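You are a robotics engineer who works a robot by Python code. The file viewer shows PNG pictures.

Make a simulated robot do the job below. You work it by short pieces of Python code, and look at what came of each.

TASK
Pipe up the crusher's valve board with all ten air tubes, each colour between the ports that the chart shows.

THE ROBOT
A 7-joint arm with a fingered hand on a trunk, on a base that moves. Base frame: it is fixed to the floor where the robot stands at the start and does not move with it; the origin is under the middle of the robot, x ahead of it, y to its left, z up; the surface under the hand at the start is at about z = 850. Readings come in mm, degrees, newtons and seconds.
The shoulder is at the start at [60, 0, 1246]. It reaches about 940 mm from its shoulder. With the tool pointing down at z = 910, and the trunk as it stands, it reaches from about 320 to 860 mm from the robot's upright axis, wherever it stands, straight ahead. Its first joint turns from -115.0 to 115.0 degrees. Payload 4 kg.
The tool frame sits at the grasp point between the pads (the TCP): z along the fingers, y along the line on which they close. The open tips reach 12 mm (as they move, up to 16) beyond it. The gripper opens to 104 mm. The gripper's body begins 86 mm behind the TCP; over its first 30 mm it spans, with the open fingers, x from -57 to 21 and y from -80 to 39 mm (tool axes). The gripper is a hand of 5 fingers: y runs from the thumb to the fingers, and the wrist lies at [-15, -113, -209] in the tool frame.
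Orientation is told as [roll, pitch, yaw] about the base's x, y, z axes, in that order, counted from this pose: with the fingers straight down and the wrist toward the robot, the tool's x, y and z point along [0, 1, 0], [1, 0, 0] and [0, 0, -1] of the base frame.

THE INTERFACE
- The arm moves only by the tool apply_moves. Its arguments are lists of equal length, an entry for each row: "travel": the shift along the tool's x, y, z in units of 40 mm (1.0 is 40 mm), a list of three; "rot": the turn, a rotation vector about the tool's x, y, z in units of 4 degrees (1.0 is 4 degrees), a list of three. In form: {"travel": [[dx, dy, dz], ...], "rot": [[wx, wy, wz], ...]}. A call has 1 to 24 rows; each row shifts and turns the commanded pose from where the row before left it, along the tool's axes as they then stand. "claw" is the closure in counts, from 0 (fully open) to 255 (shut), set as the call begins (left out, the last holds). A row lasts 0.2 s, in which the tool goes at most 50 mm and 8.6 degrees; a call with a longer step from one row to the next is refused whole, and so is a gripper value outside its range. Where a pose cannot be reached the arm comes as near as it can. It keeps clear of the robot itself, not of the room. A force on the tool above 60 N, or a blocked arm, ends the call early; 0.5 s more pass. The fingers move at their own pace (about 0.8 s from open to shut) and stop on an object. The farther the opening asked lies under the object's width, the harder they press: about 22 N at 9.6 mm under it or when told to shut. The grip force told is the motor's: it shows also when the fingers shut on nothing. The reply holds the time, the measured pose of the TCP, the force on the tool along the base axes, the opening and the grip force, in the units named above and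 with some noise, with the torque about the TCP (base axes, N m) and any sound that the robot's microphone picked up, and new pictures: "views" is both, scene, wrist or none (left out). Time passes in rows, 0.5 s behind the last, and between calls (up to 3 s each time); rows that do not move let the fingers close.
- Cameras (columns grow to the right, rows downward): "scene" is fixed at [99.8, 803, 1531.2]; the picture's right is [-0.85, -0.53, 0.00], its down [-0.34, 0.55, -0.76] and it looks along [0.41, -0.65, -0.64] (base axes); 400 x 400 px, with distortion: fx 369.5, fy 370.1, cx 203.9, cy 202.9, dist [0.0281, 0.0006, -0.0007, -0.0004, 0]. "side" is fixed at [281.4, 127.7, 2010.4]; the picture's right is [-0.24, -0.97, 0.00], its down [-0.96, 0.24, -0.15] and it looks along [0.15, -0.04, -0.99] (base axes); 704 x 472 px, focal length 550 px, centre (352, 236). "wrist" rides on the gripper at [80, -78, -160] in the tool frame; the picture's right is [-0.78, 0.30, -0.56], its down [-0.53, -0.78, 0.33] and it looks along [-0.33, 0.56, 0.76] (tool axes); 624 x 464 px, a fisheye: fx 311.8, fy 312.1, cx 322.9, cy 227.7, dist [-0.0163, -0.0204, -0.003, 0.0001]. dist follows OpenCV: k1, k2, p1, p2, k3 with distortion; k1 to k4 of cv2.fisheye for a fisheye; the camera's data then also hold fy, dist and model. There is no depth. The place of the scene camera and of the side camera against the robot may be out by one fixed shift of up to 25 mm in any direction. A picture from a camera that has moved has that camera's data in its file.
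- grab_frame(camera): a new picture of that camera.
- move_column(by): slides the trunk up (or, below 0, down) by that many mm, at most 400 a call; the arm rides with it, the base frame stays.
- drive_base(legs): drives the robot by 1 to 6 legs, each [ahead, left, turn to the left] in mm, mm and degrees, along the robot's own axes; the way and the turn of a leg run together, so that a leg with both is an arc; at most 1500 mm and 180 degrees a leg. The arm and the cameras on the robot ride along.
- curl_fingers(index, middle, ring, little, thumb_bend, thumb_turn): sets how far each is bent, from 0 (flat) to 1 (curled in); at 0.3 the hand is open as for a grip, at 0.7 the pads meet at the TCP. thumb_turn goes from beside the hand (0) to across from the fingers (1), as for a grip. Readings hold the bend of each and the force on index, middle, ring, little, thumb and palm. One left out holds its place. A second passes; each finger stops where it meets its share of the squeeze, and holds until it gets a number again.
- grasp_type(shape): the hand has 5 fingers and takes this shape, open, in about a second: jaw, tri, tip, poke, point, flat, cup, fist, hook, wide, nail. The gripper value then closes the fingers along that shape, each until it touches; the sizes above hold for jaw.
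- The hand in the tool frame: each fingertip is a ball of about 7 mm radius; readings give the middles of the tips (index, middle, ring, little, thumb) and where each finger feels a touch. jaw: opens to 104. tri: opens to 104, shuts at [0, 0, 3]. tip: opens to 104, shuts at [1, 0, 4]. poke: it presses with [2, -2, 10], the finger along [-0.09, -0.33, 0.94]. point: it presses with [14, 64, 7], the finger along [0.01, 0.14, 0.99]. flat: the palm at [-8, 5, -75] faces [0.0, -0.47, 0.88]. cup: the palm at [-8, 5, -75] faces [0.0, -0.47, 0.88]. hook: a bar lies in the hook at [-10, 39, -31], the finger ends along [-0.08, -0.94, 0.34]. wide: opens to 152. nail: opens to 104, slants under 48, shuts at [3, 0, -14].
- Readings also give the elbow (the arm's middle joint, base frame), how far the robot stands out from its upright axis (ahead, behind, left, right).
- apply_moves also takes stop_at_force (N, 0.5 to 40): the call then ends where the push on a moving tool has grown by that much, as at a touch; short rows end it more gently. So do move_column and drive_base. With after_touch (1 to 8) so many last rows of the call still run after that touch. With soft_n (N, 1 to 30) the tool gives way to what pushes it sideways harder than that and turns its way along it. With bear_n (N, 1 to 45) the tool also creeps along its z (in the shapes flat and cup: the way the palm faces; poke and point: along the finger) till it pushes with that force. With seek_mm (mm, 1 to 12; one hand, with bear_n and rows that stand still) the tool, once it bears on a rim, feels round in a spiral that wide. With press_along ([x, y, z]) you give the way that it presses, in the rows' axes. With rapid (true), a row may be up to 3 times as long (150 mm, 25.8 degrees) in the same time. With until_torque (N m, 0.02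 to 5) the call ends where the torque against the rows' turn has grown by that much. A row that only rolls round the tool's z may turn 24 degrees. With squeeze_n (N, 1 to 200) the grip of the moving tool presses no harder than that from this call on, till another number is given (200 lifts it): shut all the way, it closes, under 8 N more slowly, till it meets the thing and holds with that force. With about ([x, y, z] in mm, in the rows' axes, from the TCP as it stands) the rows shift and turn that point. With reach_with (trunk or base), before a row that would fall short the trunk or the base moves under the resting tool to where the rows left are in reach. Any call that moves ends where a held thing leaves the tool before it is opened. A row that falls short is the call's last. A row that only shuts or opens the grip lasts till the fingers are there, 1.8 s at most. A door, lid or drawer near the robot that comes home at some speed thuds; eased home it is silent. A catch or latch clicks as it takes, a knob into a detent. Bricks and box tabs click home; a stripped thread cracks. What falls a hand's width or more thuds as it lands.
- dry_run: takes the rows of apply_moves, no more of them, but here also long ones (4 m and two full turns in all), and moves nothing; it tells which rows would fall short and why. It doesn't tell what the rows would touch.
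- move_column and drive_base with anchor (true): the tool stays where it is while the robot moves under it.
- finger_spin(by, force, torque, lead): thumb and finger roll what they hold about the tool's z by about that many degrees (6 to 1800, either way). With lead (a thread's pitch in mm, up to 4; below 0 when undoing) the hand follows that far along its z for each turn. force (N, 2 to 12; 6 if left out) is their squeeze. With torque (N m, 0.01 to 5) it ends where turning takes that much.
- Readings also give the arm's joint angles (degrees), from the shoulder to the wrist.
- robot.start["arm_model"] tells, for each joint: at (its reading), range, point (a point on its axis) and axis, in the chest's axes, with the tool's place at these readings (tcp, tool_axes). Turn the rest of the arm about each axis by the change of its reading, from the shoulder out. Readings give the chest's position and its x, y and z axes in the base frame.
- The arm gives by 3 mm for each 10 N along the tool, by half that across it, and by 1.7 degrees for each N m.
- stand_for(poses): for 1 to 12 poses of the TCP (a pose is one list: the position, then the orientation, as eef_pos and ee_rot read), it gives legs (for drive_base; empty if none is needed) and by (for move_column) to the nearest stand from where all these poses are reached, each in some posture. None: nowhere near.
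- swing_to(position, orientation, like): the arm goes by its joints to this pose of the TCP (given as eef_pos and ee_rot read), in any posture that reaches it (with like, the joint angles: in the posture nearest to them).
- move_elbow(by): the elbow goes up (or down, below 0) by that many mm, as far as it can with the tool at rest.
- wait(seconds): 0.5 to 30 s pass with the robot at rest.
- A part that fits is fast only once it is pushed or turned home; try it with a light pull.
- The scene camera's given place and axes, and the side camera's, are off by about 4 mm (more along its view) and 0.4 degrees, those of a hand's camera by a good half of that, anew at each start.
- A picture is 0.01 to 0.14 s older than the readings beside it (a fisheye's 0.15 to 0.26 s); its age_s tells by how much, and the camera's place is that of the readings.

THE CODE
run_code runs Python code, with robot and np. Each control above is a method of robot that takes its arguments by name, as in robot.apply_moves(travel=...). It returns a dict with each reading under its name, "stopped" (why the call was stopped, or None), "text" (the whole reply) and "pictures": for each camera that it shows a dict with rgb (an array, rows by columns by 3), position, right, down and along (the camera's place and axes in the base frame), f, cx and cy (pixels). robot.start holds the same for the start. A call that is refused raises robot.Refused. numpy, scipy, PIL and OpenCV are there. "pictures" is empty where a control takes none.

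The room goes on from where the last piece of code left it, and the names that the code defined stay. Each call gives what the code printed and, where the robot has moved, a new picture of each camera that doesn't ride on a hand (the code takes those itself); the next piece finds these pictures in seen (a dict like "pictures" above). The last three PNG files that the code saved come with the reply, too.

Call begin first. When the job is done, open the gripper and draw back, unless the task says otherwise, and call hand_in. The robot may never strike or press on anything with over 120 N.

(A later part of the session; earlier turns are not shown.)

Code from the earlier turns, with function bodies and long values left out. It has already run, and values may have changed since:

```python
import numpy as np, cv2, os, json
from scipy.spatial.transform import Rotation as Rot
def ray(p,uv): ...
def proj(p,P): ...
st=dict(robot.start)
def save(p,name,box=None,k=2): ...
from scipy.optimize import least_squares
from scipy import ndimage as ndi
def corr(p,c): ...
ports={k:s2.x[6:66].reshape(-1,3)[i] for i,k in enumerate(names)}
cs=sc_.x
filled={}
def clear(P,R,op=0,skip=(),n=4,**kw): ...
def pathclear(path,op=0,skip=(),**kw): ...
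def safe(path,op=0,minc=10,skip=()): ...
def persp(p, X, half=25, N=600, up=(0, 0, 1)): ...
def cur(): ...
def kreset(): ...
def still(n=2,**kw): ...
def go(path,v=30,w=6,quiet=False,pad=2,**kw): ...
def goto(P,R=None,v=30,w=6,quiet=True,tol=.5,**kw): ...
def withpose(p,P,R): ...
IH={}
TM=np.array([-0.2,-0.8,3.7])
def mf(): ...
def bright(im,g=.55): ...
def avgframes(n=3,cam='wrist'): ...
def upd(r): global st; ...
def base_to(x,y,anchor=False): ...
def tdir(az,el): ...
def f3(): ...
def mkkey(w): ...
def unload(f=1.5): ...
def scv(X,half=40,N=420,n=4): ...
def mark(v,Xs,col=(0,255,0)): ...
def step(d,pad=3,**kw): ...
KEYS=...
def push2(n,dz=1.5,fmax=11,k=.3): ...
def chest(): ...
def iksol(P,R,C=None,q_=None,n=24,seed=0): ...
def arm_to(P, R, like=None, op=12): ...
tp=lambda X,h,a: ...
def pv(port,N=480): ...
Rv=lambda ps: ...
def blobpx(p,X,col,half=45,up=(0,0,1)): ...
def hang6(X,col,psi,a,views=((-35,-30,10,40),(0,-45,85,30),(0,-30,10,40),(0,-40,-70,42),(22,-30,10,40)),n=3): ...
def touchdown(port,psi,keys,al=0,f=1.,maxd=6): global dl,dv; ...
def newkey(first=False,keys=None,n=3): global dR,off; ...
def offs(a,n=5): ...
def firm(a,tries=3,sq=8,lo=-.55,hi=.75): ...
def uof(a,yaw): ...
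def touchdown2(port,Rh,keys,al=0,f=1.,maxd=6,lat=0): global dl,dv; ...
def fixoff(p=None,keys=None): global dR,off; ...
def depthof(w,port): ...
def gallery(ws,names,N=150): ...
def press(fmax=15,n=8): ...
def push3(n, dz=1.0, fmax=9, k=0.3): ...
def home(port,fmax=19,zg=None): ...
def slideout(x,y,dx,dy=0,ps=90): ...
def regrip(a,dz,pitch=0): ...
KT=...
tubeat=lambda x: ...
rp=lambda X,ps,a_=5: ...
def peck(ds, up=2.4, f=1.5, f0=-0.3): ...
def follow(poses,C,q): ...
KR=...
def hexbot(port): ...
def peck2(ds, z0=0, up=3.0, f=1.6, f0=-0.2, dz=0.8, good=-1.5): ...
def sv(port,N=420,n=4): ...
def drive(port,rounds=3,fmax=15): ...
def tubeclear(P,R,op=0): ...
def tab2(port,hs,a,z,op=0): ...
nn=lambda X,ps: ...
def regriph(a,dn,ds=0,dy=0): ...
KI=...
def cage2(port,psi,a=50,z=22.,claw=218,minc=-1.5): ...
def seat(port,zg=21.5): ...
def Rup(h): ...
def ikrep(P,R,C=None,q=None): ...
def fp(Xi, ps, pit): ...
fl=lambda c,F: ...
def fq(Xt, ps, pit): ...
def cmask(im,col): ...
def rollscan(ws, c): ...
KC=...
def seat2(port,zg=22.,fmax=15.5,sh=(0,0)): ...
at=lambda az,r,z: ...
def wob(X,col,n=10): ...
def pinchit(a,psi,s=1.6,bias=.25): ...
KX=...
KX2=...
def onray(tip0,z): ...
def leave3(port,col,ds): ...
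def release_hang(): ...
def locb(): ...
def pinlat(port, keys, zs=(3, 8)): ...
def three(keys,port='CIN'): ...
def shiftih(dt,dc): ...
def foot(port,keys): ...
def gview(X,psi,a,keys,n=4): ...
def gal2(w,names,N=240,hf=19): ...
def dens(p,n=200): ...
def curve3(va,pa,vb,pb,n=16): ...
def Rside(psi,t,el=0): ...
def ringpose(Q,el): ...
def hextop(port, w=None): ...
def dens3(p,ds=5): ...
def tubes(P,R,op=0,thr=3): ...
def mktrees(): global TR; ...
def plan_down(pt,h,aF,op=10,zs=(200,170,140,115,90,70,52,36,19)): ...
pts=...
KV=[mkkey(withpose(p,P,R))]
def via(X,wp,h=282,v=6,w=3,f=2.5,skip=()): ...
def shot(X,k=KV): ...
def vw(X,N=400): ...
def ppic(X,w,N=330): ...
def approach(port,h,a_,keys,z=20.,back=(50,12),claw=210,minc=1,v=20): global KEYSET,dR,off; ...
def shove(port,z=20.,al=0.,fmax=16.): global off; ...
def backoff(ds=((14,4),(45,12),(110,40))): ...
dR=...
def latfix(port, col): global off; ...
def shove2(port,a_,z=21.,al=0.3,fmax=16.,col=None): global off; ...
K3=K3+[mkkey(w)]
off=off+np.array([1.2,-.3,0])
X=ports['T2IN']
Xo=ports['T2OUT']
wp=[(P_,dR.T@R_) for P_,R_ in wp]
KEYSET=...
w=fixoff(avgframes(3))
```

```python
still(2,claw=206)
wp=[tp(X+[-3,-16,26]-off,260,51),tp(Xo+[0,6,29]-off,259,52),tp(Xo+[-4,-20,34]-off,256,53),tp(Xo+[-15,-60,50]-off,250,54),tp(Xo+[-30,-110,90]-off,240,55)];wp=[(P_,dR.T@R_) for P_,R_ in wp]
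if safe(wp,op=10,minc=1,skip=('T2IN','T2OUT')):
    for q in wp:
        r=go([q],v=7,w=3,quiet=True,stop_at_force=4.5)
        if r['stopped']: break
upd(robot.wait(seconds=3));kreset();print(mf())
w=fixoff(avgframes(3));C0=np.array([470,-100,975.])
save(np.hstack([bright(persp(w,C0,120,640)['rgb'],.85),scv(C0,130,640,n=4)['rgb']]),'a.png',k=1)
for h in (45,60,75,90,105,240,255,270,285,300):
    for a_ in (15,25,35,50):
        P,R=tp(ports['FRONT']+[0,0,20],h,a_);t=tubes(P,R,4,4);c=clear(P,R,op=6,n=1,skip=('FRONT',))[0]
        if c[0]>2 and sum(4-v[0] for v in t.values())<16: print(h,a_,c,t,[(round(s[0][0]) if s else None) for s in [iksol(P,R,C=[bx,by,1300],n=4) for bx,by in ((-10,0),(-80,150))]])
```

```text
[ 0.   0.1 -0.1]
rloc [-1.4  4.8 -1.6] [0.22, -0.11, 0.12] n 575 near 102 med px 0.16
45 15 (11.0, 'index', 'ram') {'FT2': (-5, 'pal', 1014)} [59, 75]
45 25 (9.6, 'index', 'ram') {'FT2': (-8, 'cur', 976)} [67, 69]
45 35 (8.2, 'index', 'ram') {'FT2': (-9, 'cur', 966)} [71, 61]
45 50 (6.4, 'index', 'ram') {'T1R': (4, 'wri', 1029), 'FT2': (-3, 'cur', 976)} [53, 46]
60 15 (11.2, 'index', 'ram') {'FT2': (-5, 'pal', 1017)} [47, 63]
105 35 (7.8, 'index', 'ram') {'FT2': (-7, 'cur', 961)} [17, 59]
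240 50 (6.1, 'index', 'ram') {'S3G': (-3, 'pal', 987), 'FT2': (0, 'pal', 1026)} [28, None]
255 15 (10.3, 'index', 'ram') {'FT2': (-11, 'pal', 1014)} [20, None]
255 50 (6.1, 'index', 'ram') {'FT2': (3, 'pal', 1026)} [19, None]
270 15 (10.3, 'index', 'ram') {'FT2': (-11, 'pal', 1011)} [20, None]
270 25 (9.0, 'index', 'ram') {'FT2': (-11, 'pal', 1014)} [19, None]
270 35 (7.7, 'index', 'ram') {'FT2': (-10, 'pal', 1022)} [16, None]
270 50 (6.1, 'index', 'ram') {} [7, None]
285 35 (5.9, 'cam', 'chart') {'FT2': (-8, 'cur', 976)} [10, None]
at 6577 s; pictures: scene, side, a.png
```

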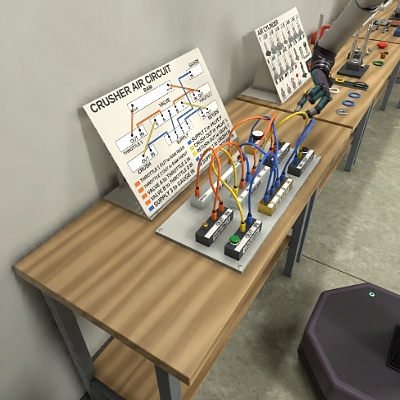

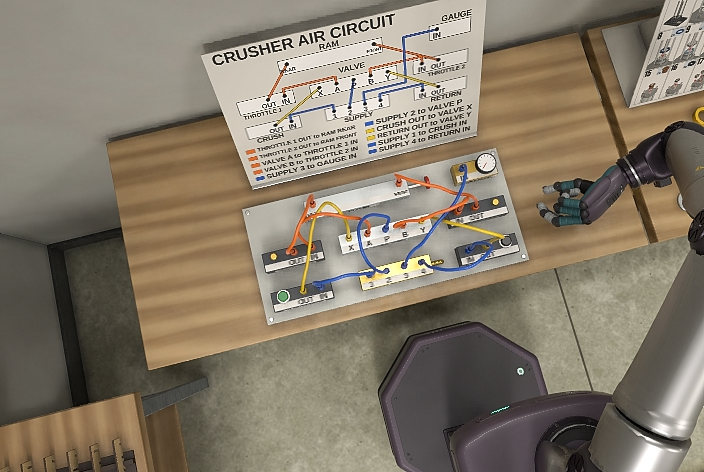

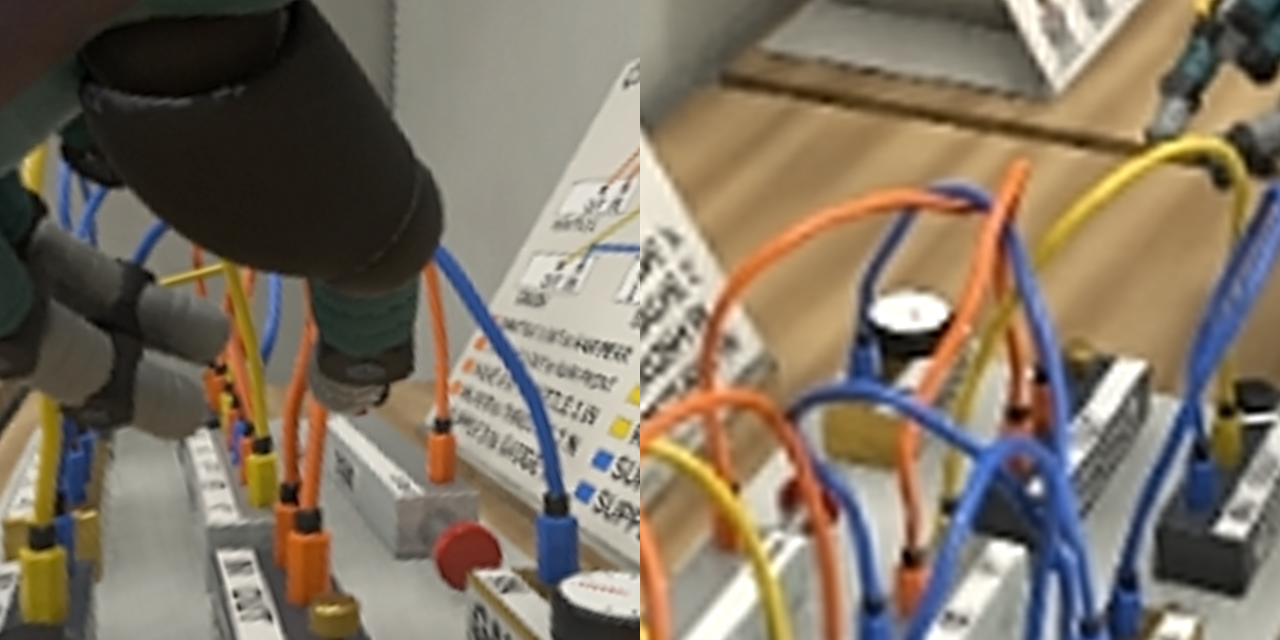

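```python
goto(*tp(np.array([390,-290,1180.]),215,40),v=30)
upd(robot.move_column(by=1300-chest()[0][2]));kreset();base_to(-90,150)
X=ports['FRONT'];P,R=tp(X+tdir(50,0)*55+[0,0,260],50,38);s=iksol(*tp(X+[0,0,21],50,38),n=10)
for o in s[:4]: print(round(o[0]),o[1].round().tolist(),o[2].round().tolist(),ikrep(P,R,q=o[1]))
for z in (260,200,150,110,70,40,21):
    for bk in (55,):
        P_,R_=tp(X+tdir(50,0)*(bk if z>30 else 0)+[0,0,z],50,38);print(z,tubes(P_,R_,8,10),clear(P_,R_,op=8,n=1,skip=('FRONT',)))
```

```text
base [-86.9, 155.7, 0.5] [358.2, 15.2, 1242.7]
61 [-10.0, 81.0, -21.0, 63.0, -47.0, 43.0, 71.0] [313.0, 212.0, 1352.0] (60, [-21, 61, -38, 63, -22, 55, 41], [258, 263, 1468])
61 [-22.0, 90.0, -47.0, 63.0, -6.0, 36.0, 50.0] [297.0, 284.0, 1302.0] (61, [-25, 64, -47, 63, -11, 54, 36], [258, 286, 1451])
51 [13.0, 81.0, 20.0, 63.0, 89.0, -64.0, -99.0] [309.0, 76.0, 1353.0] (38, [11, 58, 27, 63, 102, -77, -119], [265, 95, 1483])
13 [-31.0, 108.0, -79.0, 63.0, -130.0, -44.0, -159.0] [258.0, 326.0, 1193.0] (2, [-34, 84, -86, 63, -140, -60, -170], [262, 347, 1333])
260 {} [(147.4, 'index', 'chart')]
200 {} [(113.0, 'index', 'chart')]
150 {} [(87.7, 'index', 'chart')]
110 {} [(67.4, 'index', 'chart')]
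70 {} [(47.2, 'index', 'chart')]
40 {} [(32.0, 'index', 'chart')]
21 {'T1R': (7, 'wri', 1054), 'FT2': (-9, 'cur', 961)} [(9.1, 'index', 'ram')]
at 6585 s; pictures: scene, side
```

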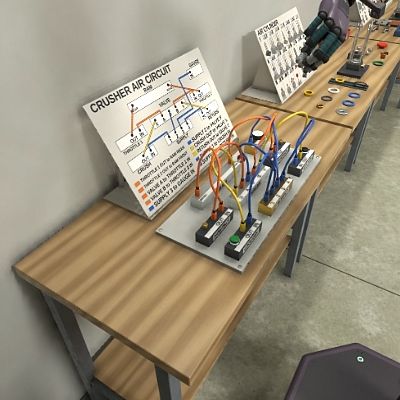

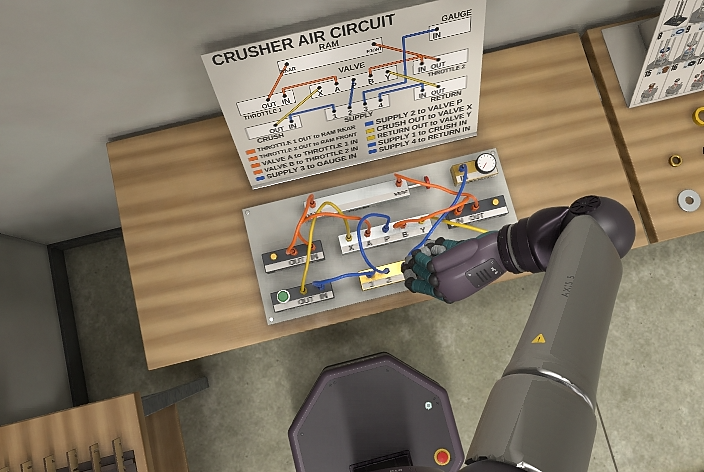

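```python
hF,aF=45,35
P,R=tp(X+tdir(hF,0)*45+[0,0,320],hF,aF)
if arm_to(P,R,like=[-15,55,-28,65,-30,55,50]):
    P1,R1=tp(X+tdir(hF,0)*45+[0,0,70],hF,aF)
    if safe([(P1,R1)],op=10):
        r=go([(P1,R1)],v=18,quiet=True,stop_at_force=3);still(2);print(np.round(st['joint angles']),st['elbow'],mf())
        off=np.zeros(3);dR=np.eye(3);KF_=[k for k in KEYS if k['w']['position'][2]>980]+KV[:2];w=fixoff(avgframes(3),KF_);KF_=[mkkey(w)]
        save(np.hstack([bright(mark(persp(w,X+[-30,0,20],120,640),pts),.8),scv(X+[0,80,100],160,640,n=3)['rgb']]),'a.png',k=1)
```

```text
q [-21.0, 58.0, -44.0, 60.0, -14.0, 61.0, 36.0]
[-19.  83. -41.  56. -11.  47.  53.] [298.1, 267.3, 1342.1] [ 0.1 -0.   0.3]
rloc [-2.2  1.  -0.1] [0.15, 0.34, -0.02] n 255 near 2 med px 0.44
at 6601 s; pictures: scene, side, a.png
```

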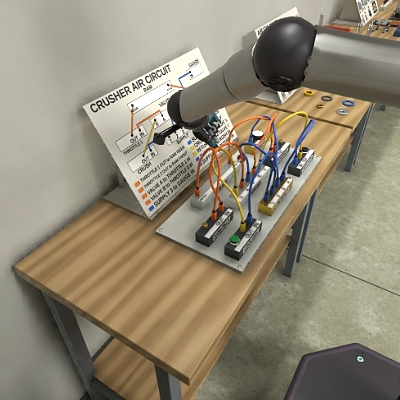

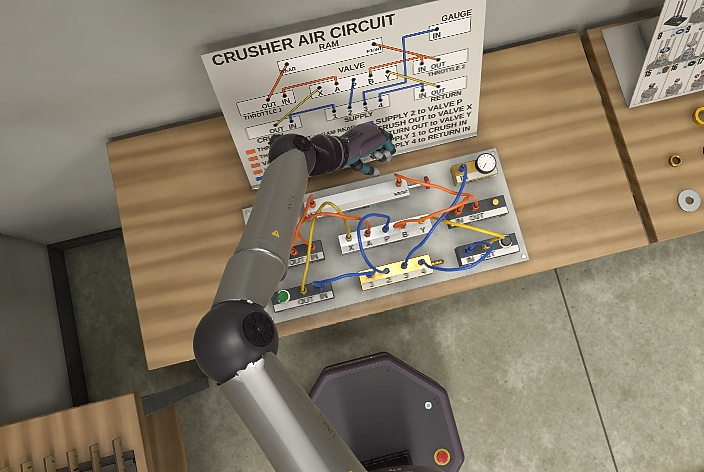

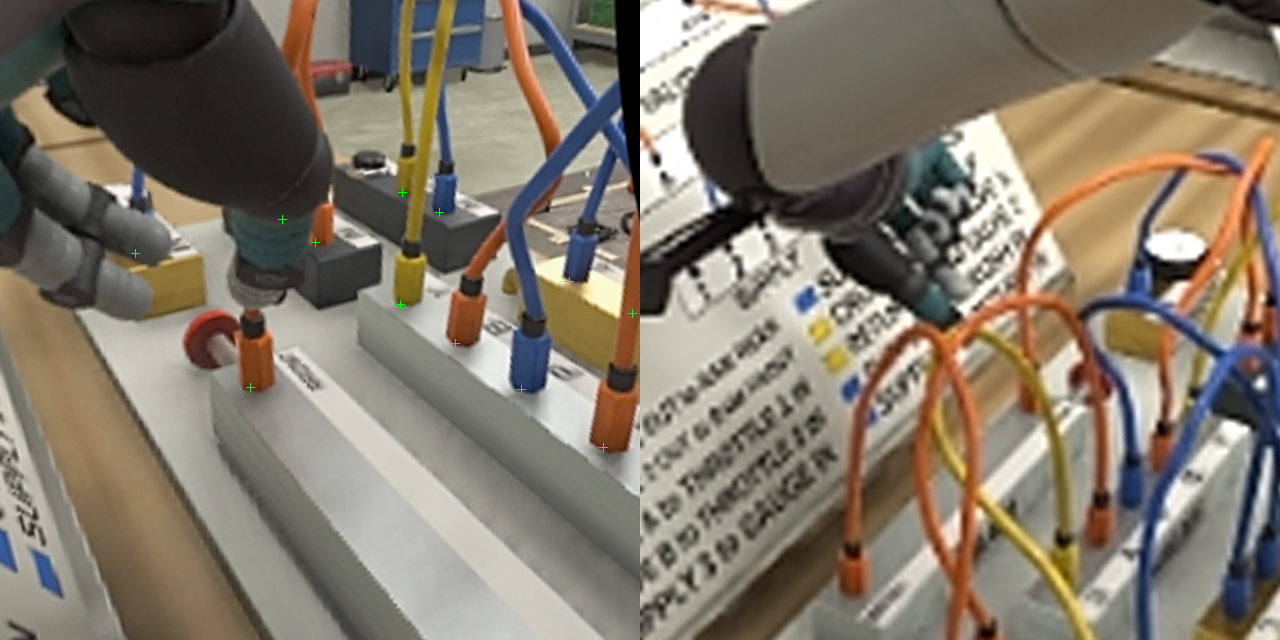

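```python
def plugloc(p,names,prior=(1.5,.25)):
    global off,dR
    P0,R0_=cur();P,R=P0,R0_
    for it in range(3):
        w=withpose(p,P,R);XX=[];UV=[];nm=[]
        for k in names:
            X=ports[k]+[0,0,11.6 if k in FLUSH else 12.9];v=persp(w,X,20,200);im=v['rgb'].astype(float)+1;col=filled[k]
            s={'y':1-im[...,2]/im[...,1],'b':1-im[...,0]/im[...,2],'o':1-im[...,1]/im[...,0]}[col];m=s>{'y':.45,'b':.33,'o':.33}[col]
            m=ndi.binary_opening(m,np.ones((30,40)));lab,n=ndi.label(m)
            if n==0: continue
            cs_=ndi.center_of_mass(m,lab,range(1,n+1));i=int(np.argmin([np.hypot(c[0]-100,c[1]-100) for c in cs_]));yy,xx=np.where(lab==i+1);wd=(xx.max()-xx.min())/5;ht=(yy.max()-yy.min())/5
            if not(10<wd<15.5 and 17<ht<27): continue
            uv=np.array([(xx.min()+xx.max())/2,(yy.min()+yy.max())/2]);XX.append(X);UV.append(proj(w,w['position']+ray(v,uv)[0]*200)[0]);nm.append(k)
        if len(XX)<2: print('few',nm);return w
        XX=np.array(XX);UV=np.array(UV)
        f=lambda x:np.r_[((proj(withpose(p,P0+x[:3],Rot.from_rotvec(x[3:],degrees=True).as_matrix()@R0_),XX)-UV)/.7).ravel(),x/np.repeat(prior,3)]
        s=least_squares(f,np.zeros(6),loss='cauchy',f_scale=1.5);P=P0+s.x[:3];R=Rot.from_rotvec(s.x[3:],degrees=True).as_matrix()@R0_
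    off=P-P0;dR=R@R0_.T;print('plugloc',off,np.round(s.x[3:],2),dict(zip(nm,np.round(np.linalg.norm(s.fun[:-6].reshape(-1,2),axis=1)*.7,1).tolist())));return withpose(p,P,R)
FLUSH=set('S1 S2 S3 S4 RIN ROUT T2IN T2OUT CIN A P B Y GIN REAR'.split())
w=plugloc(avgframes(3),['FRONT','Y','B','P','A','RIN','S4','ROUT']);KEYSET=[mkkey(w)]
still(2,claw=210)
via(X,[(tdir(hF,0)*40+[0,0,42],aF),(tdir(hF,0)*20+[0,0,25],aF)],h=hF,v=7,skip=('FRONT',))
w=plugloc(avgframes(3),['FRONT','Y','B','P','A','RIN','S4','ROUT']);KEYSET=[mkkey(w)]
save(np.hstack([bright(mark(persp(w,X+[-30,0,20],100,640),pts),.8),scv(X+[0,80,100],160,640,n=3)['rgb']]),'a.png',k=1)
```

```text
plugloc [0.  1.1 1.2] [ 0. -0. -0.] {'FRONT': 1.7, 'Y': 1.5, 'B': 1.2, 'P': 0.7, 'A': 0.8, 'RIN': 0.3}
[0.4 0.1 0.2]
plugloc [ 0.9 -0.6  0.7] [-0.  0. -0.] {'Y': 1.6, 'B': 1.2, 'P': 1.3, 'RIN': 1.2, 'S4': 0.5}
at 6605 s; pictures: scene, side, a.png
```

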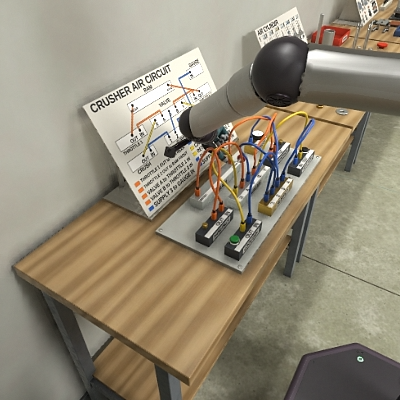

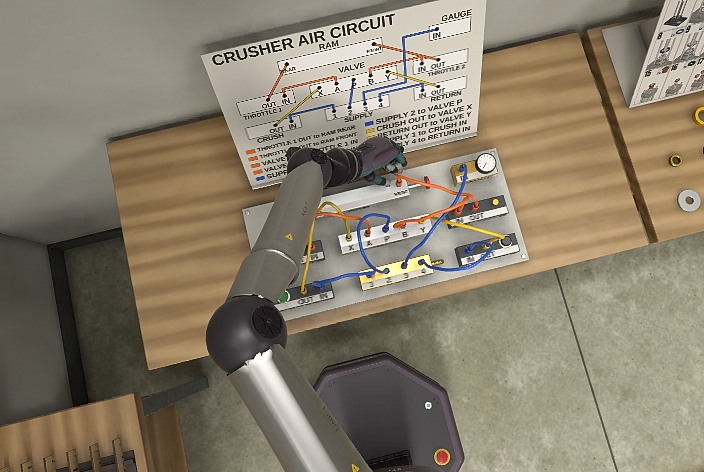

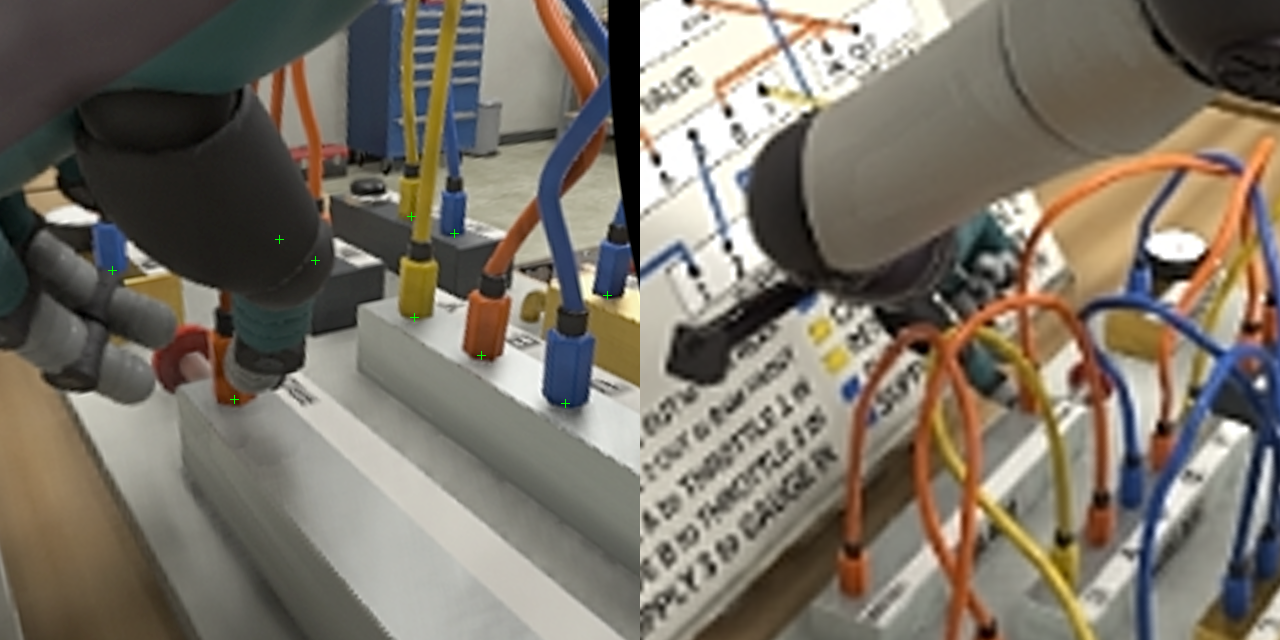

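```python
r=via(X,[((0,0,20.5),aF)],h=hF,v=4,skip=('FRONT',))
if r and not r['stopped']:
    w=plugloc(avgframes(3),['FRONT','Y','B','P','A','RIN','S4','ROUT']);KEYSET=[mkkey(w)];IH['pics']=[ppic(X,w)];IH['off0']=off.copy();print(cur()[0]+off+dR@cur()[1]@TM-X)
    still(2,claw=214);print(shove2('FRONT',aF,19.5,al=0.))
```

```text
[0.5 0.6 0.6]
plugloc [ 0.5 -0.3  1.7] [-0.  -0.1 -0.2] {'FRONT': 1.4, 'Y': 1.3, 'B': 0.9, 'P': 1.9, 'RIN': 1.3, 'S4': 0.5}
[-0.   0.9 21.4]
bend [0.69, 0.68, 0.66] ff [1.6, 1.8, 4.3] tips [[8.6, 8.1, 4.5], [-9.4, 9.9, 3.6], [0.1, -12.7, 3.1]] ['touch: [[5.9, 5.4, 5.2], [-6.4, 5.1, 1.8], -, -, [0.4, -6.9, 2.6]]'] F [-0.9, 1.7, 0.2]
offs [ 3.4 -3.8 -0.2] mean -0.19 [1.6 1.8 4.2] [8.1, 9.9, -12.7]
bend [0.7, 0.68, 0.68] ff [7.4, 7.9, 16.4] tips [[9.4, 6.9, 3.8], [-9.4, 9.9, 3.6], [0.0, -10.8, 2.7]] ['touch: [[5.9, 5.7, 6.6], [-6.0, 5.8, 2.1], -, -, [-0.2, -5.8, 2.5]]'] F [0.0, 3.6, -0.3]
1.3 [-0.3  3.1  2.2] [7.2, 8.0, 17.4]  | 2.6 [-0.9  3.3  2.5] [7.2, 8.1, 17.5]  | 3.9 [-0.   4.3  4.4] [7.4, 8.3, 18.0]  | 5.2 [-0.3  3.5  6.5] [7.3, 8.9, 18.5]  | 6.5 [1.1 4.3 8.4] [8.3, 9.3, 18.4]  | 7.8 [-0.5  3.7 10.4] [7.5, 10.0, 18.8]  | 9.1 [-0.3  3.6 12.1] [7.6, 10.6, 19.1]  | 10.4 [-0.4  4.2 13.6] [7.7, 10.6, 19.3]  | 11.7 [-0.8  4.7 16.4] [7.4, 11.0, 20.0]  | 
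bend [0.71, 0.68, 0.68] ff [7.4, 11.0, 20.0] tips [[8.6, 5.0, 2.3], [-9.4, 9.9, 3.6], [-0.9, -11.6, 3.3]] ['touch: [[4.9, 2.9, 5.7], [-7.1, 6.6, 2.0], -, -, [-2.1, -6.5, 2.7]]'] F [-1.0, 4.7, 16.8]
unloaded [1.2 3.7 1.3]
rloc [-1.5 -1.6 -0.7] [0.04, 0.15, 0.07] n 262 near 15 med px 0.08
True
at 6627 s; pictures: scene, side, a.png
```

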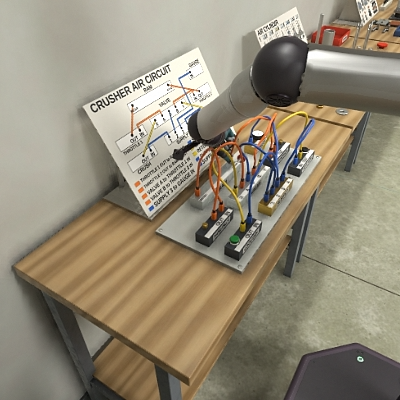

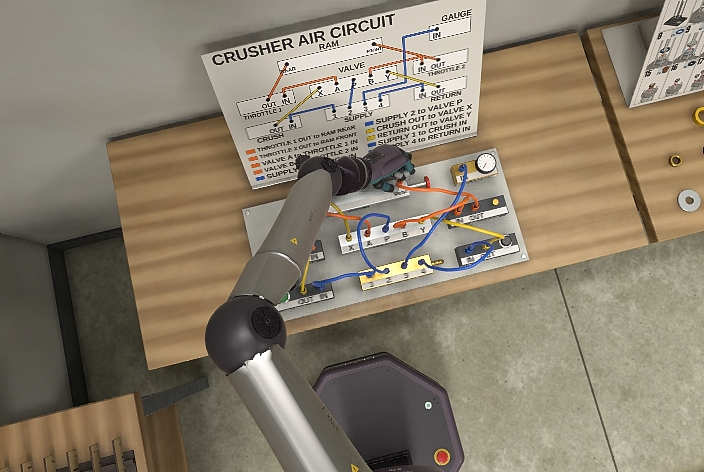

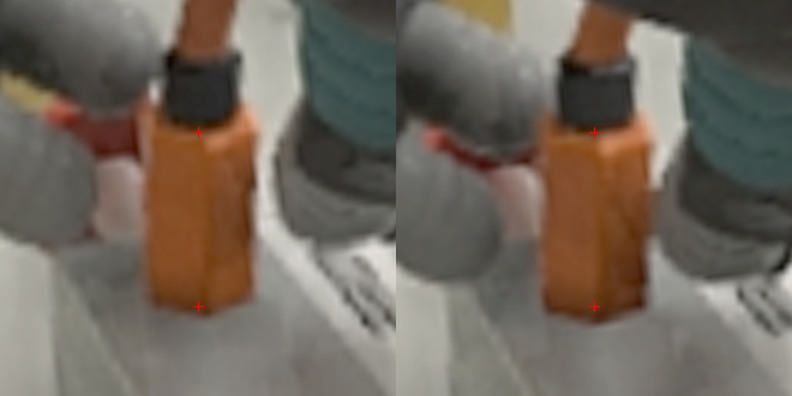

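```python
still(2,claw=208);off=IH['off0'].copy()
via(X,[(tdir(hF,0)*18+[0,0,26],aF),(tdir(hF,0)*42+[0,0,48],aF),(tdir(hF,0)*45+[0,0,230],aF)],h=hF,v=12,f=3.5,skip=('FRONT',))
FLUSH.add('FRONT')
P,R=tp(np.array([470,340,1130.]),80,48)
if safe([(P,R)],op=10): goto(P,R,v=30)
base_to(-190,250);upd(robot.move_column(by=1240-chest()[0][2]));kreset();print(cur()[0],np.round(st['joint angles']),st['elbow'])
for pt,hs,as_ in (('T1OUT',(70,80,90,100),(45,55)),('T1IN',(80,90,100,110),(50,60)),('COUT',(70,80,90,100),(45,52)),('X',(135,145,155),(50,55,60))):
    for h in hs:
        for a_ in as_:
            P,R=tp(ports[pt]+[0,0,21],h,a_);P2,_=tp(ports[pt]+[0,0,16],h,a_);n=-tdir(h,0)
            print(pt,h,a_,clear(P,R,op=6,n=1,skip=(pt,)),[c for c in clear(P2,R,op=0,n=20,skip=(pt,)) if c[2] in('btn1','k1')][:1],tubes(P,R,4,4),tubes(P-n*25+[0,0,5],R,8,2),tubes(P-n*50+[0,0,12],R,8,2))
```

```text
[ 0.2  0.1 -0. ]
base [-196.6, 249.1, -0.2] [369.4, 432.7, 1132.8]
[ 368.6  433.2 1074.5] [-66.  61. -43.  79. -25.  57.  48.] [-4.9, 521.6, 1412.3]
T1OUT 70 45 [(8.8, 'index', 't1')] [(12.4, 'thumb', 'k1')] {} {} {}
T1OUT 70 55 [(7.9, 'index', 't1')] [(8.4, 'thumb', 'k1')] {} {} {}
T1OUT 80 45 [(8.8, 'index', 't1')] [(15.6, 'thumb', 'k1')] {} {} {}
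T1OUT 80 55 [(7.8, 'index', 't1')] [(11.8, 'thumb', 'k1')] {} {} {}
T1OUT 90 45 [(8.6, 'index', 't1')] [(15.4, 'index', 'k1')] {} {} {}
T1OUT 90 55 [(7.7, 'index', 't1')] [(13.9, 'index', 'k1')] {} {} {}
T1OUT 100 45 [(8.3, 'index', 't1')] [(10.3, 'index', 'k1')] {} {} {}
T1OUT 100 55 [(7.5, 'index', 't1')] [(8.4, 'index', 'k1')] {} {} {}
T1IN 80 50 [(7.4, 'thumb', 'P_T1OUT')] [(32.2, 'thumb', 'k1')] {'AT1': (-9, 'cur', 987), 'XC': (4, 'cur', 982), 'T1R': (-6, 'cur', 964)} {} {}
T1IN 80 60 [(6.6, 'thumb', 'P_T1OUT')] [(22.1, 'thumb', 'k1')] {'AT1': (-9, 'cur', 977), 'T1R': (-5, 'cur', 960)} {} {}
T1IN 90 50 [(8.2, 'index', 't1')] [(34.5, 'index', 'k1')] {'AT1': (-10, 'cur', 960), 'XC': (2, 'cur', 982), 'T1R': (-9, 'cur', 979)} {} {}
T1IN 90 60 [(7.4, 'index', 't1')] [(26.5, 'index', 'k1')] {'AT1': (-4, 'cur', 977), 'T1R': (-9, 'cur', 960)} {} {}
T1IN 100 50 [(8.0, 'index', 't1')] [(27.6, 'index', 'k1')] {'AT1': (-9, 'cur', 960), 'XC': (1, 'cur', 982), 'T1R': (-6, 'cur', 979)} {} {}
T1IN 100 60 [(7.2, 'index', 't1')] [(18.5, 'index', 'k1')] {'AT1': (-2, 'cur', 960), 'T1R': (-8, 'cur', 974)} {} {}
T1IN 110 50 [(5.1, 'index', 'P_T1OUT')] [(22.3, 'index', 'k1')] {'AT1': (-8, 'cur', 960), 'XC': (0, 'cur', 982), 'T1R': (-3, 'cur', 979)} {'T1R': (0, 'ind', 922)} {}
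T1IN 110 60 [(4.7, 'index', 'P_T1OUT')] [(13.1, 'index', 'k1')] {'AT1': (1, 'cur', 960), 'T1R': (-9, 'cur', 974)} {'T1R': (1, 'ind', 922)} {}
COUT 70 45 [(9.8, 'index', 'crush')] [(9.2, 'thumb', 'btn1')] {'XC': (0, 'cur', 961)} {} {}
COUT 70 52 [(9.0, 'index', 'crush')] [(7.3, 'thumb', 'btn1')] {} {} {}
COUT 80 45 [(9.7, 'index', 'crush')] [(10.4, 'index', 'btn1')] {} {} {}
COUT 80 52 [(9.0, 'index', 'crush')] [(8.7, 'thumb', 'btn1')] {} {} {}
COUT 90 45 [(9.5, 'index', 'crush')] [(6.3, 'index', 'btn1')] {} {} {}
COUT 90 52 [(8.9, 'index', 'btn1')] [(5.1, 'index', 'btn1')] {} {} {}
COUT 100 45 [(6.4, 'index', 'btn1')] [(2.7, 'index', 'btn1')] {} {} {}
COUT 100 52 [(5.1, 'index', 'btn1')] [(0.9, 'index', 'btn1')] {} {} {}
X 135 50 [(4.6, 'index', 'P_T1IN')] [] {'XC': (1, 'pal', 973)} {'XC': (-10, 'ind', 966), 'S1C': (-12, 'pal', 983)} {'XC': (-10, 'mid', 973), 'S1C': (-14, 'pal', 1022)}
X 135 55 [(3.7, 'index', 'P_T1IN')] [] {'XC': (2, 'mid', 980)} {'XC': (-9, 'mid', 973), 'S1C': (-15, 'pal', 973)} {'XC': (-10, 'mid', 969), 'S1C': (-12, 'pal', 1017)}
X 135 60 [(3.5, 'index', 'P_T1IN')] [] {'XC': (1, 'pal', 973), 'S1C': (1, 'pal', 963)} {'XC': (-11, 'pal', 958), 'S1C': (-12, 'pal', 978)} {'XC': (-9, 'mid', 966), 'S1C': (-5, 'pal', 1007)}
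X 145 50 [(7.2, 'index', 'valve')] [] {} {'S1C': (-9, 'pal', 973)} {'XC': (1, 'mid', 969), 'S1C': (-13, 'pal', 1007)}
X 145 55 [(6.8, 'index', 'valve')] [] {} {'S1C': (-13, 'pal', 963)} {'XC': (0, 'mid', 966), 'S1C': (-16, 'pal', 1017)}
X 145 60 [(6.4, 'index', 'valve')] [] {} {'S1C': (-15, 'pal', 958)} {'XC': (0, 'mid', 963), 'S1C': (-11, 'pal', 1007)}
X 155 50 [(7.2, 'index', 'valve')] [] {'S2P': (0, 'pal', 1019), 'S1C': (-7, 'pal', 1021)} {'S1C': (-2, 'ind', 963)} {'S1C': (-7, 'ind', 953)}
X 155 55 [(6.8, 'index', 'valve')] [] {'S1C': (2, 'pal', 1016)} {'S1C': (-5, 'ind', 958)} {'S1C': (-8, 'ind', 948)}
X 155 60 [(5.3, 'thumb', 'P_S1')] [] {} {'S1C': (-7, 'ind', 948)} {'S1C': (-9, 'ind', 944)}
at 6646 s; pictures: scene, side
```

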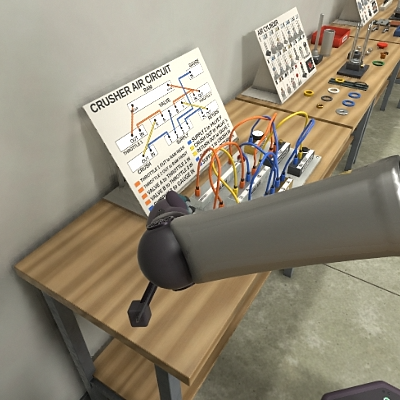

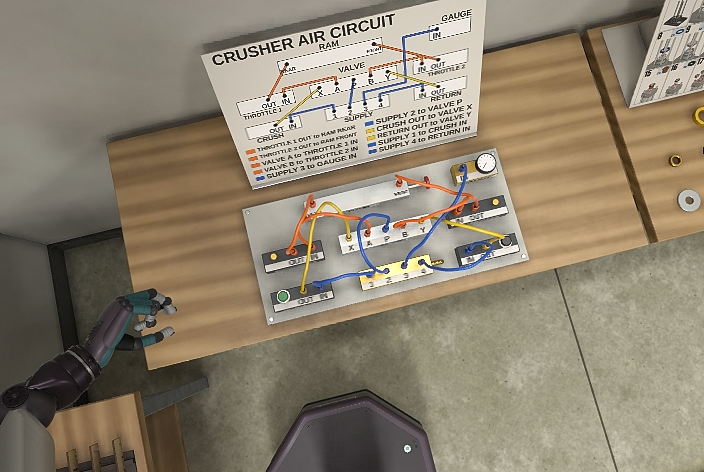

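```python
goto(*tp(np.array([450,310,990.]),85,48),v=25);print(np.round(st['joint angles']),st['elbow'])
KL=KT+KI+KC+KR;print([k['w']['position'].round().tolist() for k in KT+KI+KC+KX+KX2])
if approach('T1OUT',85,48,KL,z=21.5,claw=212,minc=3,back=(50,24)): print(shove2('T1OUT',48,21.))
```

```text
[-52.  71. -45.  80. -29.  34.  48.] [72.1, 508.3, 1355.8]
[[258.0, 138.0, 1020.0], [262.0, 138.0, 967.0], [276.0, 133.0, 919.0], [280.0, 129.0, 895.0], [279.0, 130.0, 878.0], [263.0, 94.0, 1016.0], [268.0, 89.0, 963.0], [281.0, 85.0, 916.0], [283.0, 84.0, 897.0], [284.0, 84.0, 882.0], [180.0, 108.0, 1027.0], [202.0, 83.0, 952.0], [233.0, 71.0, 885.0], [204.0, 197.0, 988.0], [226.0, 169.0, 936.0], [249.0, 150.0, 895.0], [244.0, 115.0, 880.0], [189.0, 216.0, 1042.0], [204.0, 197.0, 988.0], [272.0, 160.0, 1004.0]]
[{}, {}, {}]
rloc [ 0.7 -1.8  0.1] [0.08, -0.27, -0.11] n 1430 near 70 med px 0.35
rloc [ 0.  -1.2  0.4] [-0.01, -0.05, -0.28] n 1779 near 34 med px 0.36
grip [-1.   0.7 21.8] [-0.1  0.4  0.1]
bend [0.66, 0.69, 0.67] ff [2.6, 1.3, 2.6] tips [[8.8, 9.6, 5.4], [-8.8, 8.5, 3.9], [0.5, -12.8, 2.6]] ['touch: [[8.9, 5.5, 6.1], [-3.6, 5.4, 3.9], -, -, [1.4, -7.3, 2.3]]'] F [0.3, -0.1, 0.9]
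offs [ 0.2 -3.4 -1. ] mean -1.28 [2.7 1.2 2.8] [9.6, 8.5, -12.8]
bend [0.66, 0.7, 0.67] ff [10.0, 5.4, 14.1] tips [[10.1, 10.0, 5.5], [-7.6, 7.5, 2.5], [0.2, -11.2, 3.4]] ['touch: [[8.9, 5.1, 5.8], [-5.8, 2.7, 1.5], -, -, [0.4, -6.1, 1.6]]'] F [1.1, -0.5, 0.9]
1.3 [0.4 0.5 2.4] [10.7, 5.5, 14.4]  | 2.6 [1.6 0.2 5.8] [10.5, 5.7, 14.7]  | 3.9 [1.6 0.7 8.7] [10.7, 6.3, 14.8]  | 5.2 [ 1.5  0.6 10.3] [10.7, 7.3, 15.2]  | 6.5 [ 1.3  0.2 11.3] [10.6, 7.6, 15.3]  | 7.8 [ 2.1  0.6 12.2] [10.8, 8.5, 15.3]  | 9.1 [ 2.   0.8 14.6] [10.9, 9.7, 15.6]  | 10.4 [ 0.6  0.3 16.9] [10.6, 11.0, 16.4]  | 
bend [0.68, 0.7, 0.67] ff [10.6, 11.0, 16.4] tips [[10.4, 8.1, 3.7], [-8.7, 6.8, 2.0], [-1.7, -11.1, 2.6]] ['touch: [[7.8, 5.9, 5.1], [-6.2, 3.8, 2.9], -, -, [-0.3, -6.8, 2.5]]'] F [1.2, -0.3, 17.5]
unloaded [ 2.2 -0.1  0.2]
rloc [-0.5 -1.2 -0.6] [0.17, 0.09, -0.19] n 1926 near 39 med px 0.36
True
at 6676 s; pictures: scene, side, a.png
```

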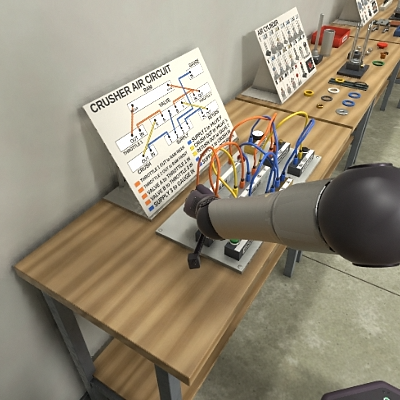

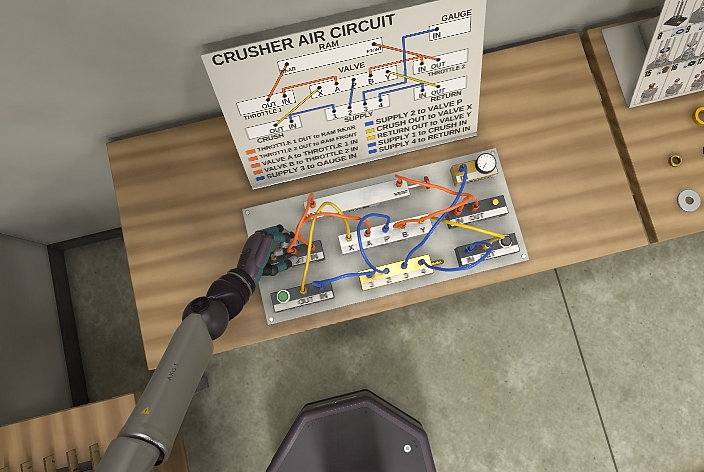

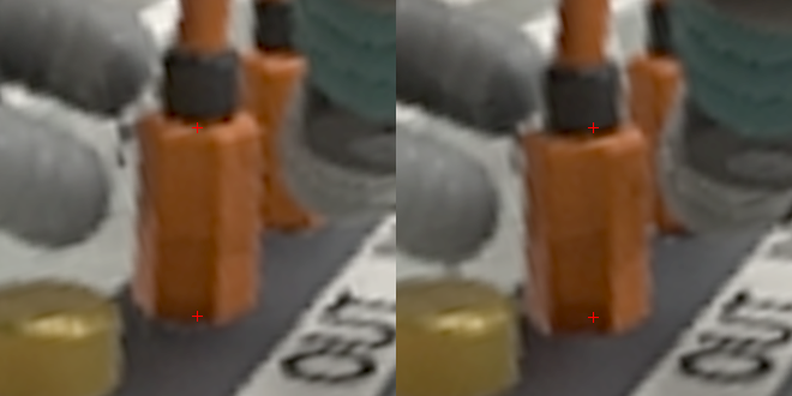

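```python
FLUSH.add('T1OUT');KEYSET=KR+KEYSET[-2:];still(2,claw=206);X=ports['T1IN'];Xo=ports['T1OUT']
wp=[tp(Xo+[0,-2,28]-off,92,55),tp(X+[-1,17,26]-off,94,58),tp(X+[0,0,21.5]-off,94,58)];wp=[(P_,dR.T@R_) for P_,R_ in wp]
for P_,R_ in wp: print(clear(P_+off,R_,op=10,n=2,skip=('T1IN','T1OUT')),tubes(P_+off,R_,10,2))
if safe(wp,op=10,minc=1,skip=('T1IN','T1OUT')):
    r=go(wp,v=5,w=3,quiet=True,stop_at_force=3.5);still(2,claw=213);print(mf(),np.round(st['joint angles']))
    w=fixoff(avgframes(3));KEYSET=KEYSET+[mkkey(w)];g=cur()[0]+off+dR@cur()[1]@TM-X;print(g)
    IH['pics']=[ppic(X,w)];IH['off0']=off.copy()
    save(np.hstack([bright(mark(persp(w,X+[0,0,35],70,640),pts),.75),persp(corr(avgframes(3,'side'),cs),X+[0,0,60],100,640,up=(1,0,0))['rgb']]),'b.png',k=1)
    if not r['stopped']: print(shove2('T1IN',58,21.))
```

```text
[(14.9, 'index', 't1'), (21.5, 'index', 'k1')] {}
[(12.6, 'index', 't1'), (19.7, 'thumb', 't1')] {}
[(8.5, 'index', 't1'), (15.2, 'thumb', 't1')] {'AT1': (-5, 'cur', 960), 'T1R': (-9, 'cur', 960)}
[ 0.3  2.1 -0.2] [-52.  94. -60.  86. -32.   8.  59.]
rloc [ 0.2 -0.6  0.7] [0.07, -0.07, -0.01] n 1026 near 2 med px 0.11
[ 0.3  0.8 22.4]
bend [0.66, 0.69, 0.68] ff [3.7, 2.3, 4.0] tips [[10.4, 9.5, 5.6], [-7.9, 8.1, 4.0], [0.1, -12.8, 3.2]] ['touch: [[9.7, 5.3, 5.4], [-5.5, 5.3, 3.3], -, -, [0.4, -7.0, 2.2]]'] F [1.5, 0.8, 3.3]
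offs [ 0.8 -2.2 -1.1] mean -0.90 [3.7 2.3 3.9] [9.5, 8.1, -12.8]
bend [0.66, 0.7, 0.68] ff [10.3, 5.6, 15.9] tips [[8.7, 10.2, 5.8], [-10.0, 7.4, 4.2], [-0.2, -11.0, 3.1]] ['touch: [[8.0, 5.7, 6.1], [-7.7, 2.6, 1.6], -, -, [-0.3, -6.3, 2.3]]'] F [1.3, 2.0, 1.9]
1.3 [2.4 2.2 4.2] [11.8, 5.8, 16.3]  | 2.6 [2.8 2.9 6.3] [12.2, 5.9, 16.5]  | 3.9 [2.2 2.2 8.6] [11.7, 6.4, 16.6]  | 5.2 [ 2.3  2.7 10.2] [12.2, 6.8, 16.6]  | 6.5 [ 2.1  2.  11.6] [11.8, 6.8, 16.7]  | 7.8 [ 2.8  2.1 13.2] [12.5, 7.5, 16.3]  | 9.1 [ 2.5  2.5 15.4] [12.7, 8.0, 16.6]  | 10.4 [ 1.6  1.4 17.2] [12.6, 8.9, 16.9]  | 11.7 [ 0.8  2.1 19.4] [14.3, 8.9, 17.1]  | 
bend [0.66, 0.7, 0.68] ff [14.3, 8.9, 17.1] tips [[8.7, 10.2, 5.8], [-10.9, 6.8, 3.9], [-1.9, -10.6, 3.3]] ['touch: [[9.0, 5.9, 7.1], [-7.7, 3.2, 1.9], -, -, [-1.7, -5.9, 1.8]]'] F [0.5, 1.9, 19.7]
unloaded [2.8 1.  0.3]
rloc [-0.4 -0.5  0.1] [0.07, -0.09, -0.12] n 1171 near 27 med px 0.10
True
at 6701 s; pictures: scene, side, b.png, a.png
```

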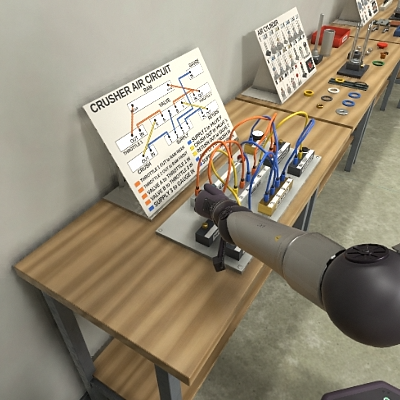

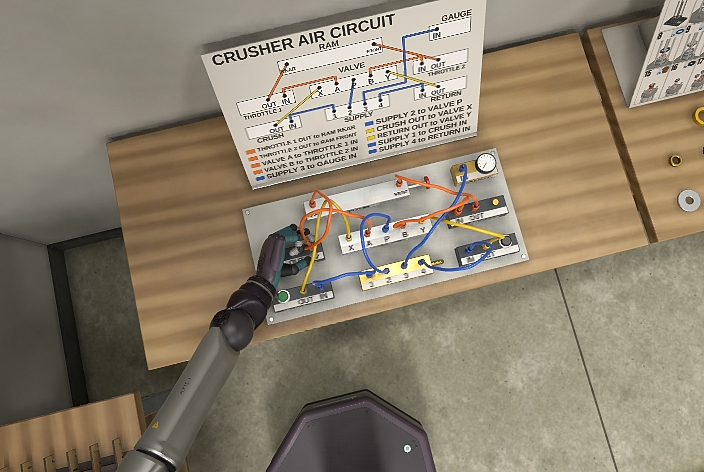

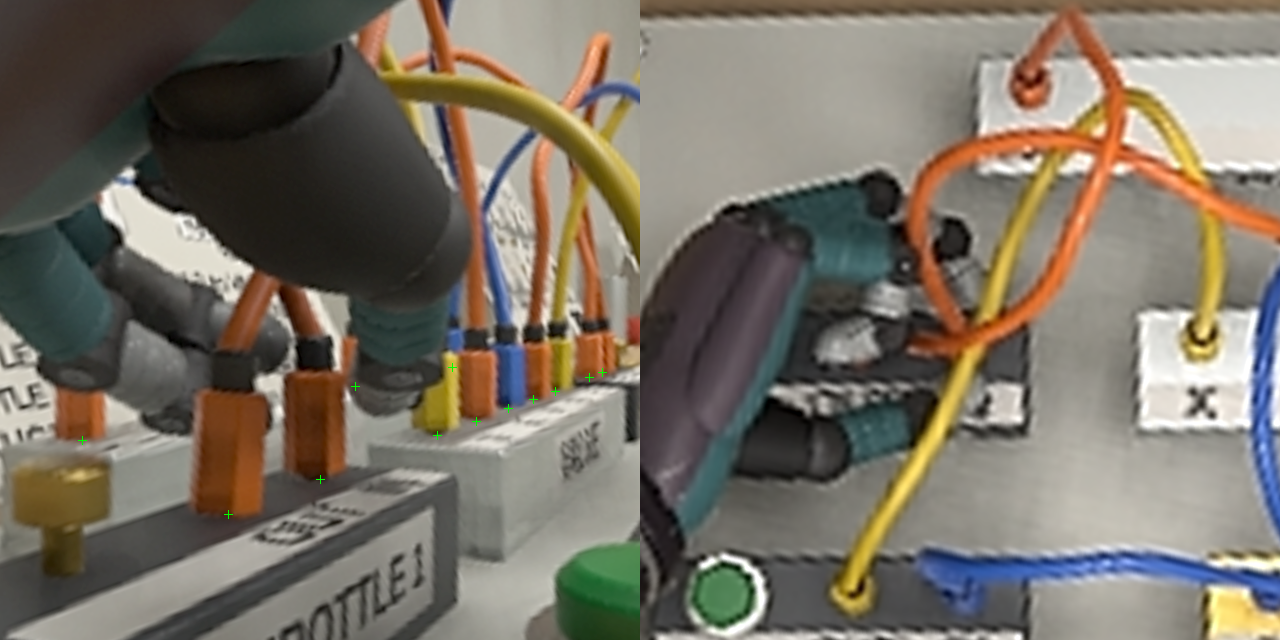

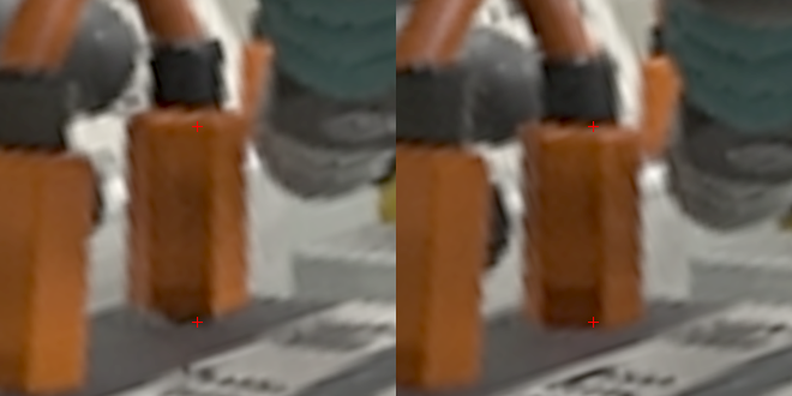

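```python
FLUSH.add('T1IN');still(2,claw=206)
wp=[tp(X+[-1,17,26]-off,94,58),tp(Xo+[0,0,30]-off,92,55),tp(Xo+[0,25,38]-off,90,52),tp(Xo+[0,70,60]-off,85,50),tp(np.array([385,300,965.]),78,47)];wp=[(P_,dR.T@R_) for P_,R_ in wp]
if safe(wp,op=10,minc=1,skip=('T1IN','T1OUT')):
    for q in wp:
        r=go([q],v=8,w=3,quiet=True,stop_at_force=4.5)
        if r['stopped']: break
    print(np.round(st['joint angles']),st['elbow'])
    if not r['stopped'] and approach('COUT',78,47,KEYSET,z=21.5,claw=213,minc=3,back=(50,30)):
        w=plugloc(avgframes(3),['COUT','S1','S2','X','A','T1OUT','T1IN']);IH['off0']=off.copy();KEYSET=[mkkey(w)];print(cur()[0]+off+dR@cur()[1]@TM-ports['COUT'])
        save(np.hstack([bright(mark(persp(w,ports['COUT']+[0,0,25],70,640),pts),.75),persp(corr(avgframes(3,'side'),cs),ports['COUT']+[50,0,60],100,640,up=(1,0,0))['rgb']]),'b.png',k=1)
```

```text
[-57.  71. -45.  89. -26.  35.  55.] [49.0, 524.6, 1348.0]
[{}, {}, {}]
NOT OK (2.9, 'index', 'btn1', [379.0, 232.0, 919.0]) every row is in reach
fingertips at the last pose, as now bent (base frame): [[392.0, 214.0, 908.0], [390.0, 202.0, 921.0], [373.0, 239.0, 973.0], [372.0, 237.0, 986.0], [357.0, 216.0, 915.0]]
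at 6712 s; pictures: scene, side
```

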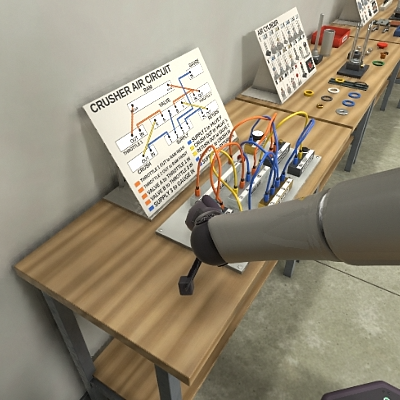

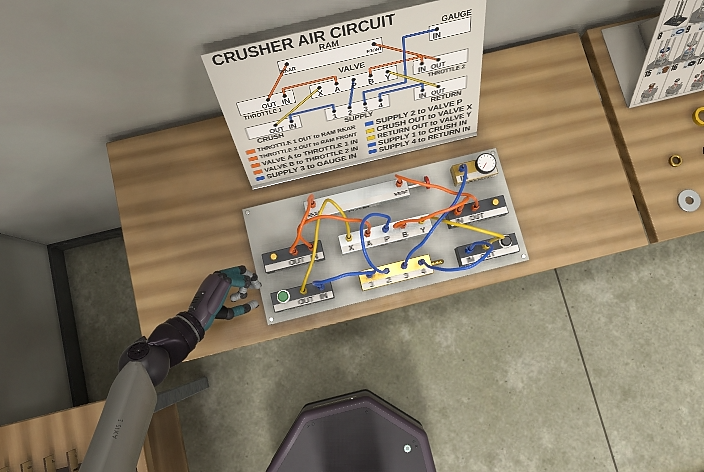

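```python
X=ports['COUT'];still(2,claw=212);off=np.zeros(3);dR=np.eye(3)
r=via(X,[(tdir(78,0)*50+[0,0,52],47)],h=78,v=12,skip=('COUT',))
w=plugloc(avgframes(3),['COUT','S1','S2','X','A','T1OUT','T1IN','CIN']);KEYSET=[mkkey(w)]
wp=[tp(X+tdir(78,0)*16+[0,0,33]-off,78,47),tp(X+tdir(78,0)*4+[0,0,25]-off,78,47),tp(X+[0,0,21.5]-off,78,47)]
print(pathclear(wp,op=8,skip=('COUT',)))
if safe(wp,op=8,minc=6,skip=('COUT',)):
    r=go(wp,v=5,quiet=True,stop_at_force=2.5);still(2)
    w=plugloc(avgframes(3),['COUT','S1','S2','X','A','T1OUT','T1IN']);IH['off0']=off.copy();KEYSET=[mkkey(w)];print(cur()[0]+off+dR@cur()[1]@TM-X);IH['pics']=[ppic(X,w)]
    save(np.hstack([bright(mark(persp(w,X+[0,0,25],70,640),pts),.75),persp(corr(avgframes(3,'side'),cs),X+[50,0,60],100,640,up=(1,0,0))['rgb']]),'b.png',k=1)
```

```text
[-0.3  0.2 -0.2]
few ['COUT']
(10.3, 'index', 'crush', [375.0, 215.0, 917.0])
plugloc [-0.5  0.6  1.4] [0.  0.1 0.1] {'COUT': 1.5, 'T1OUT': 0.9}
[-0.5  0.5 22.6]
at 6719 s; pictures: scene, side, b.png
```

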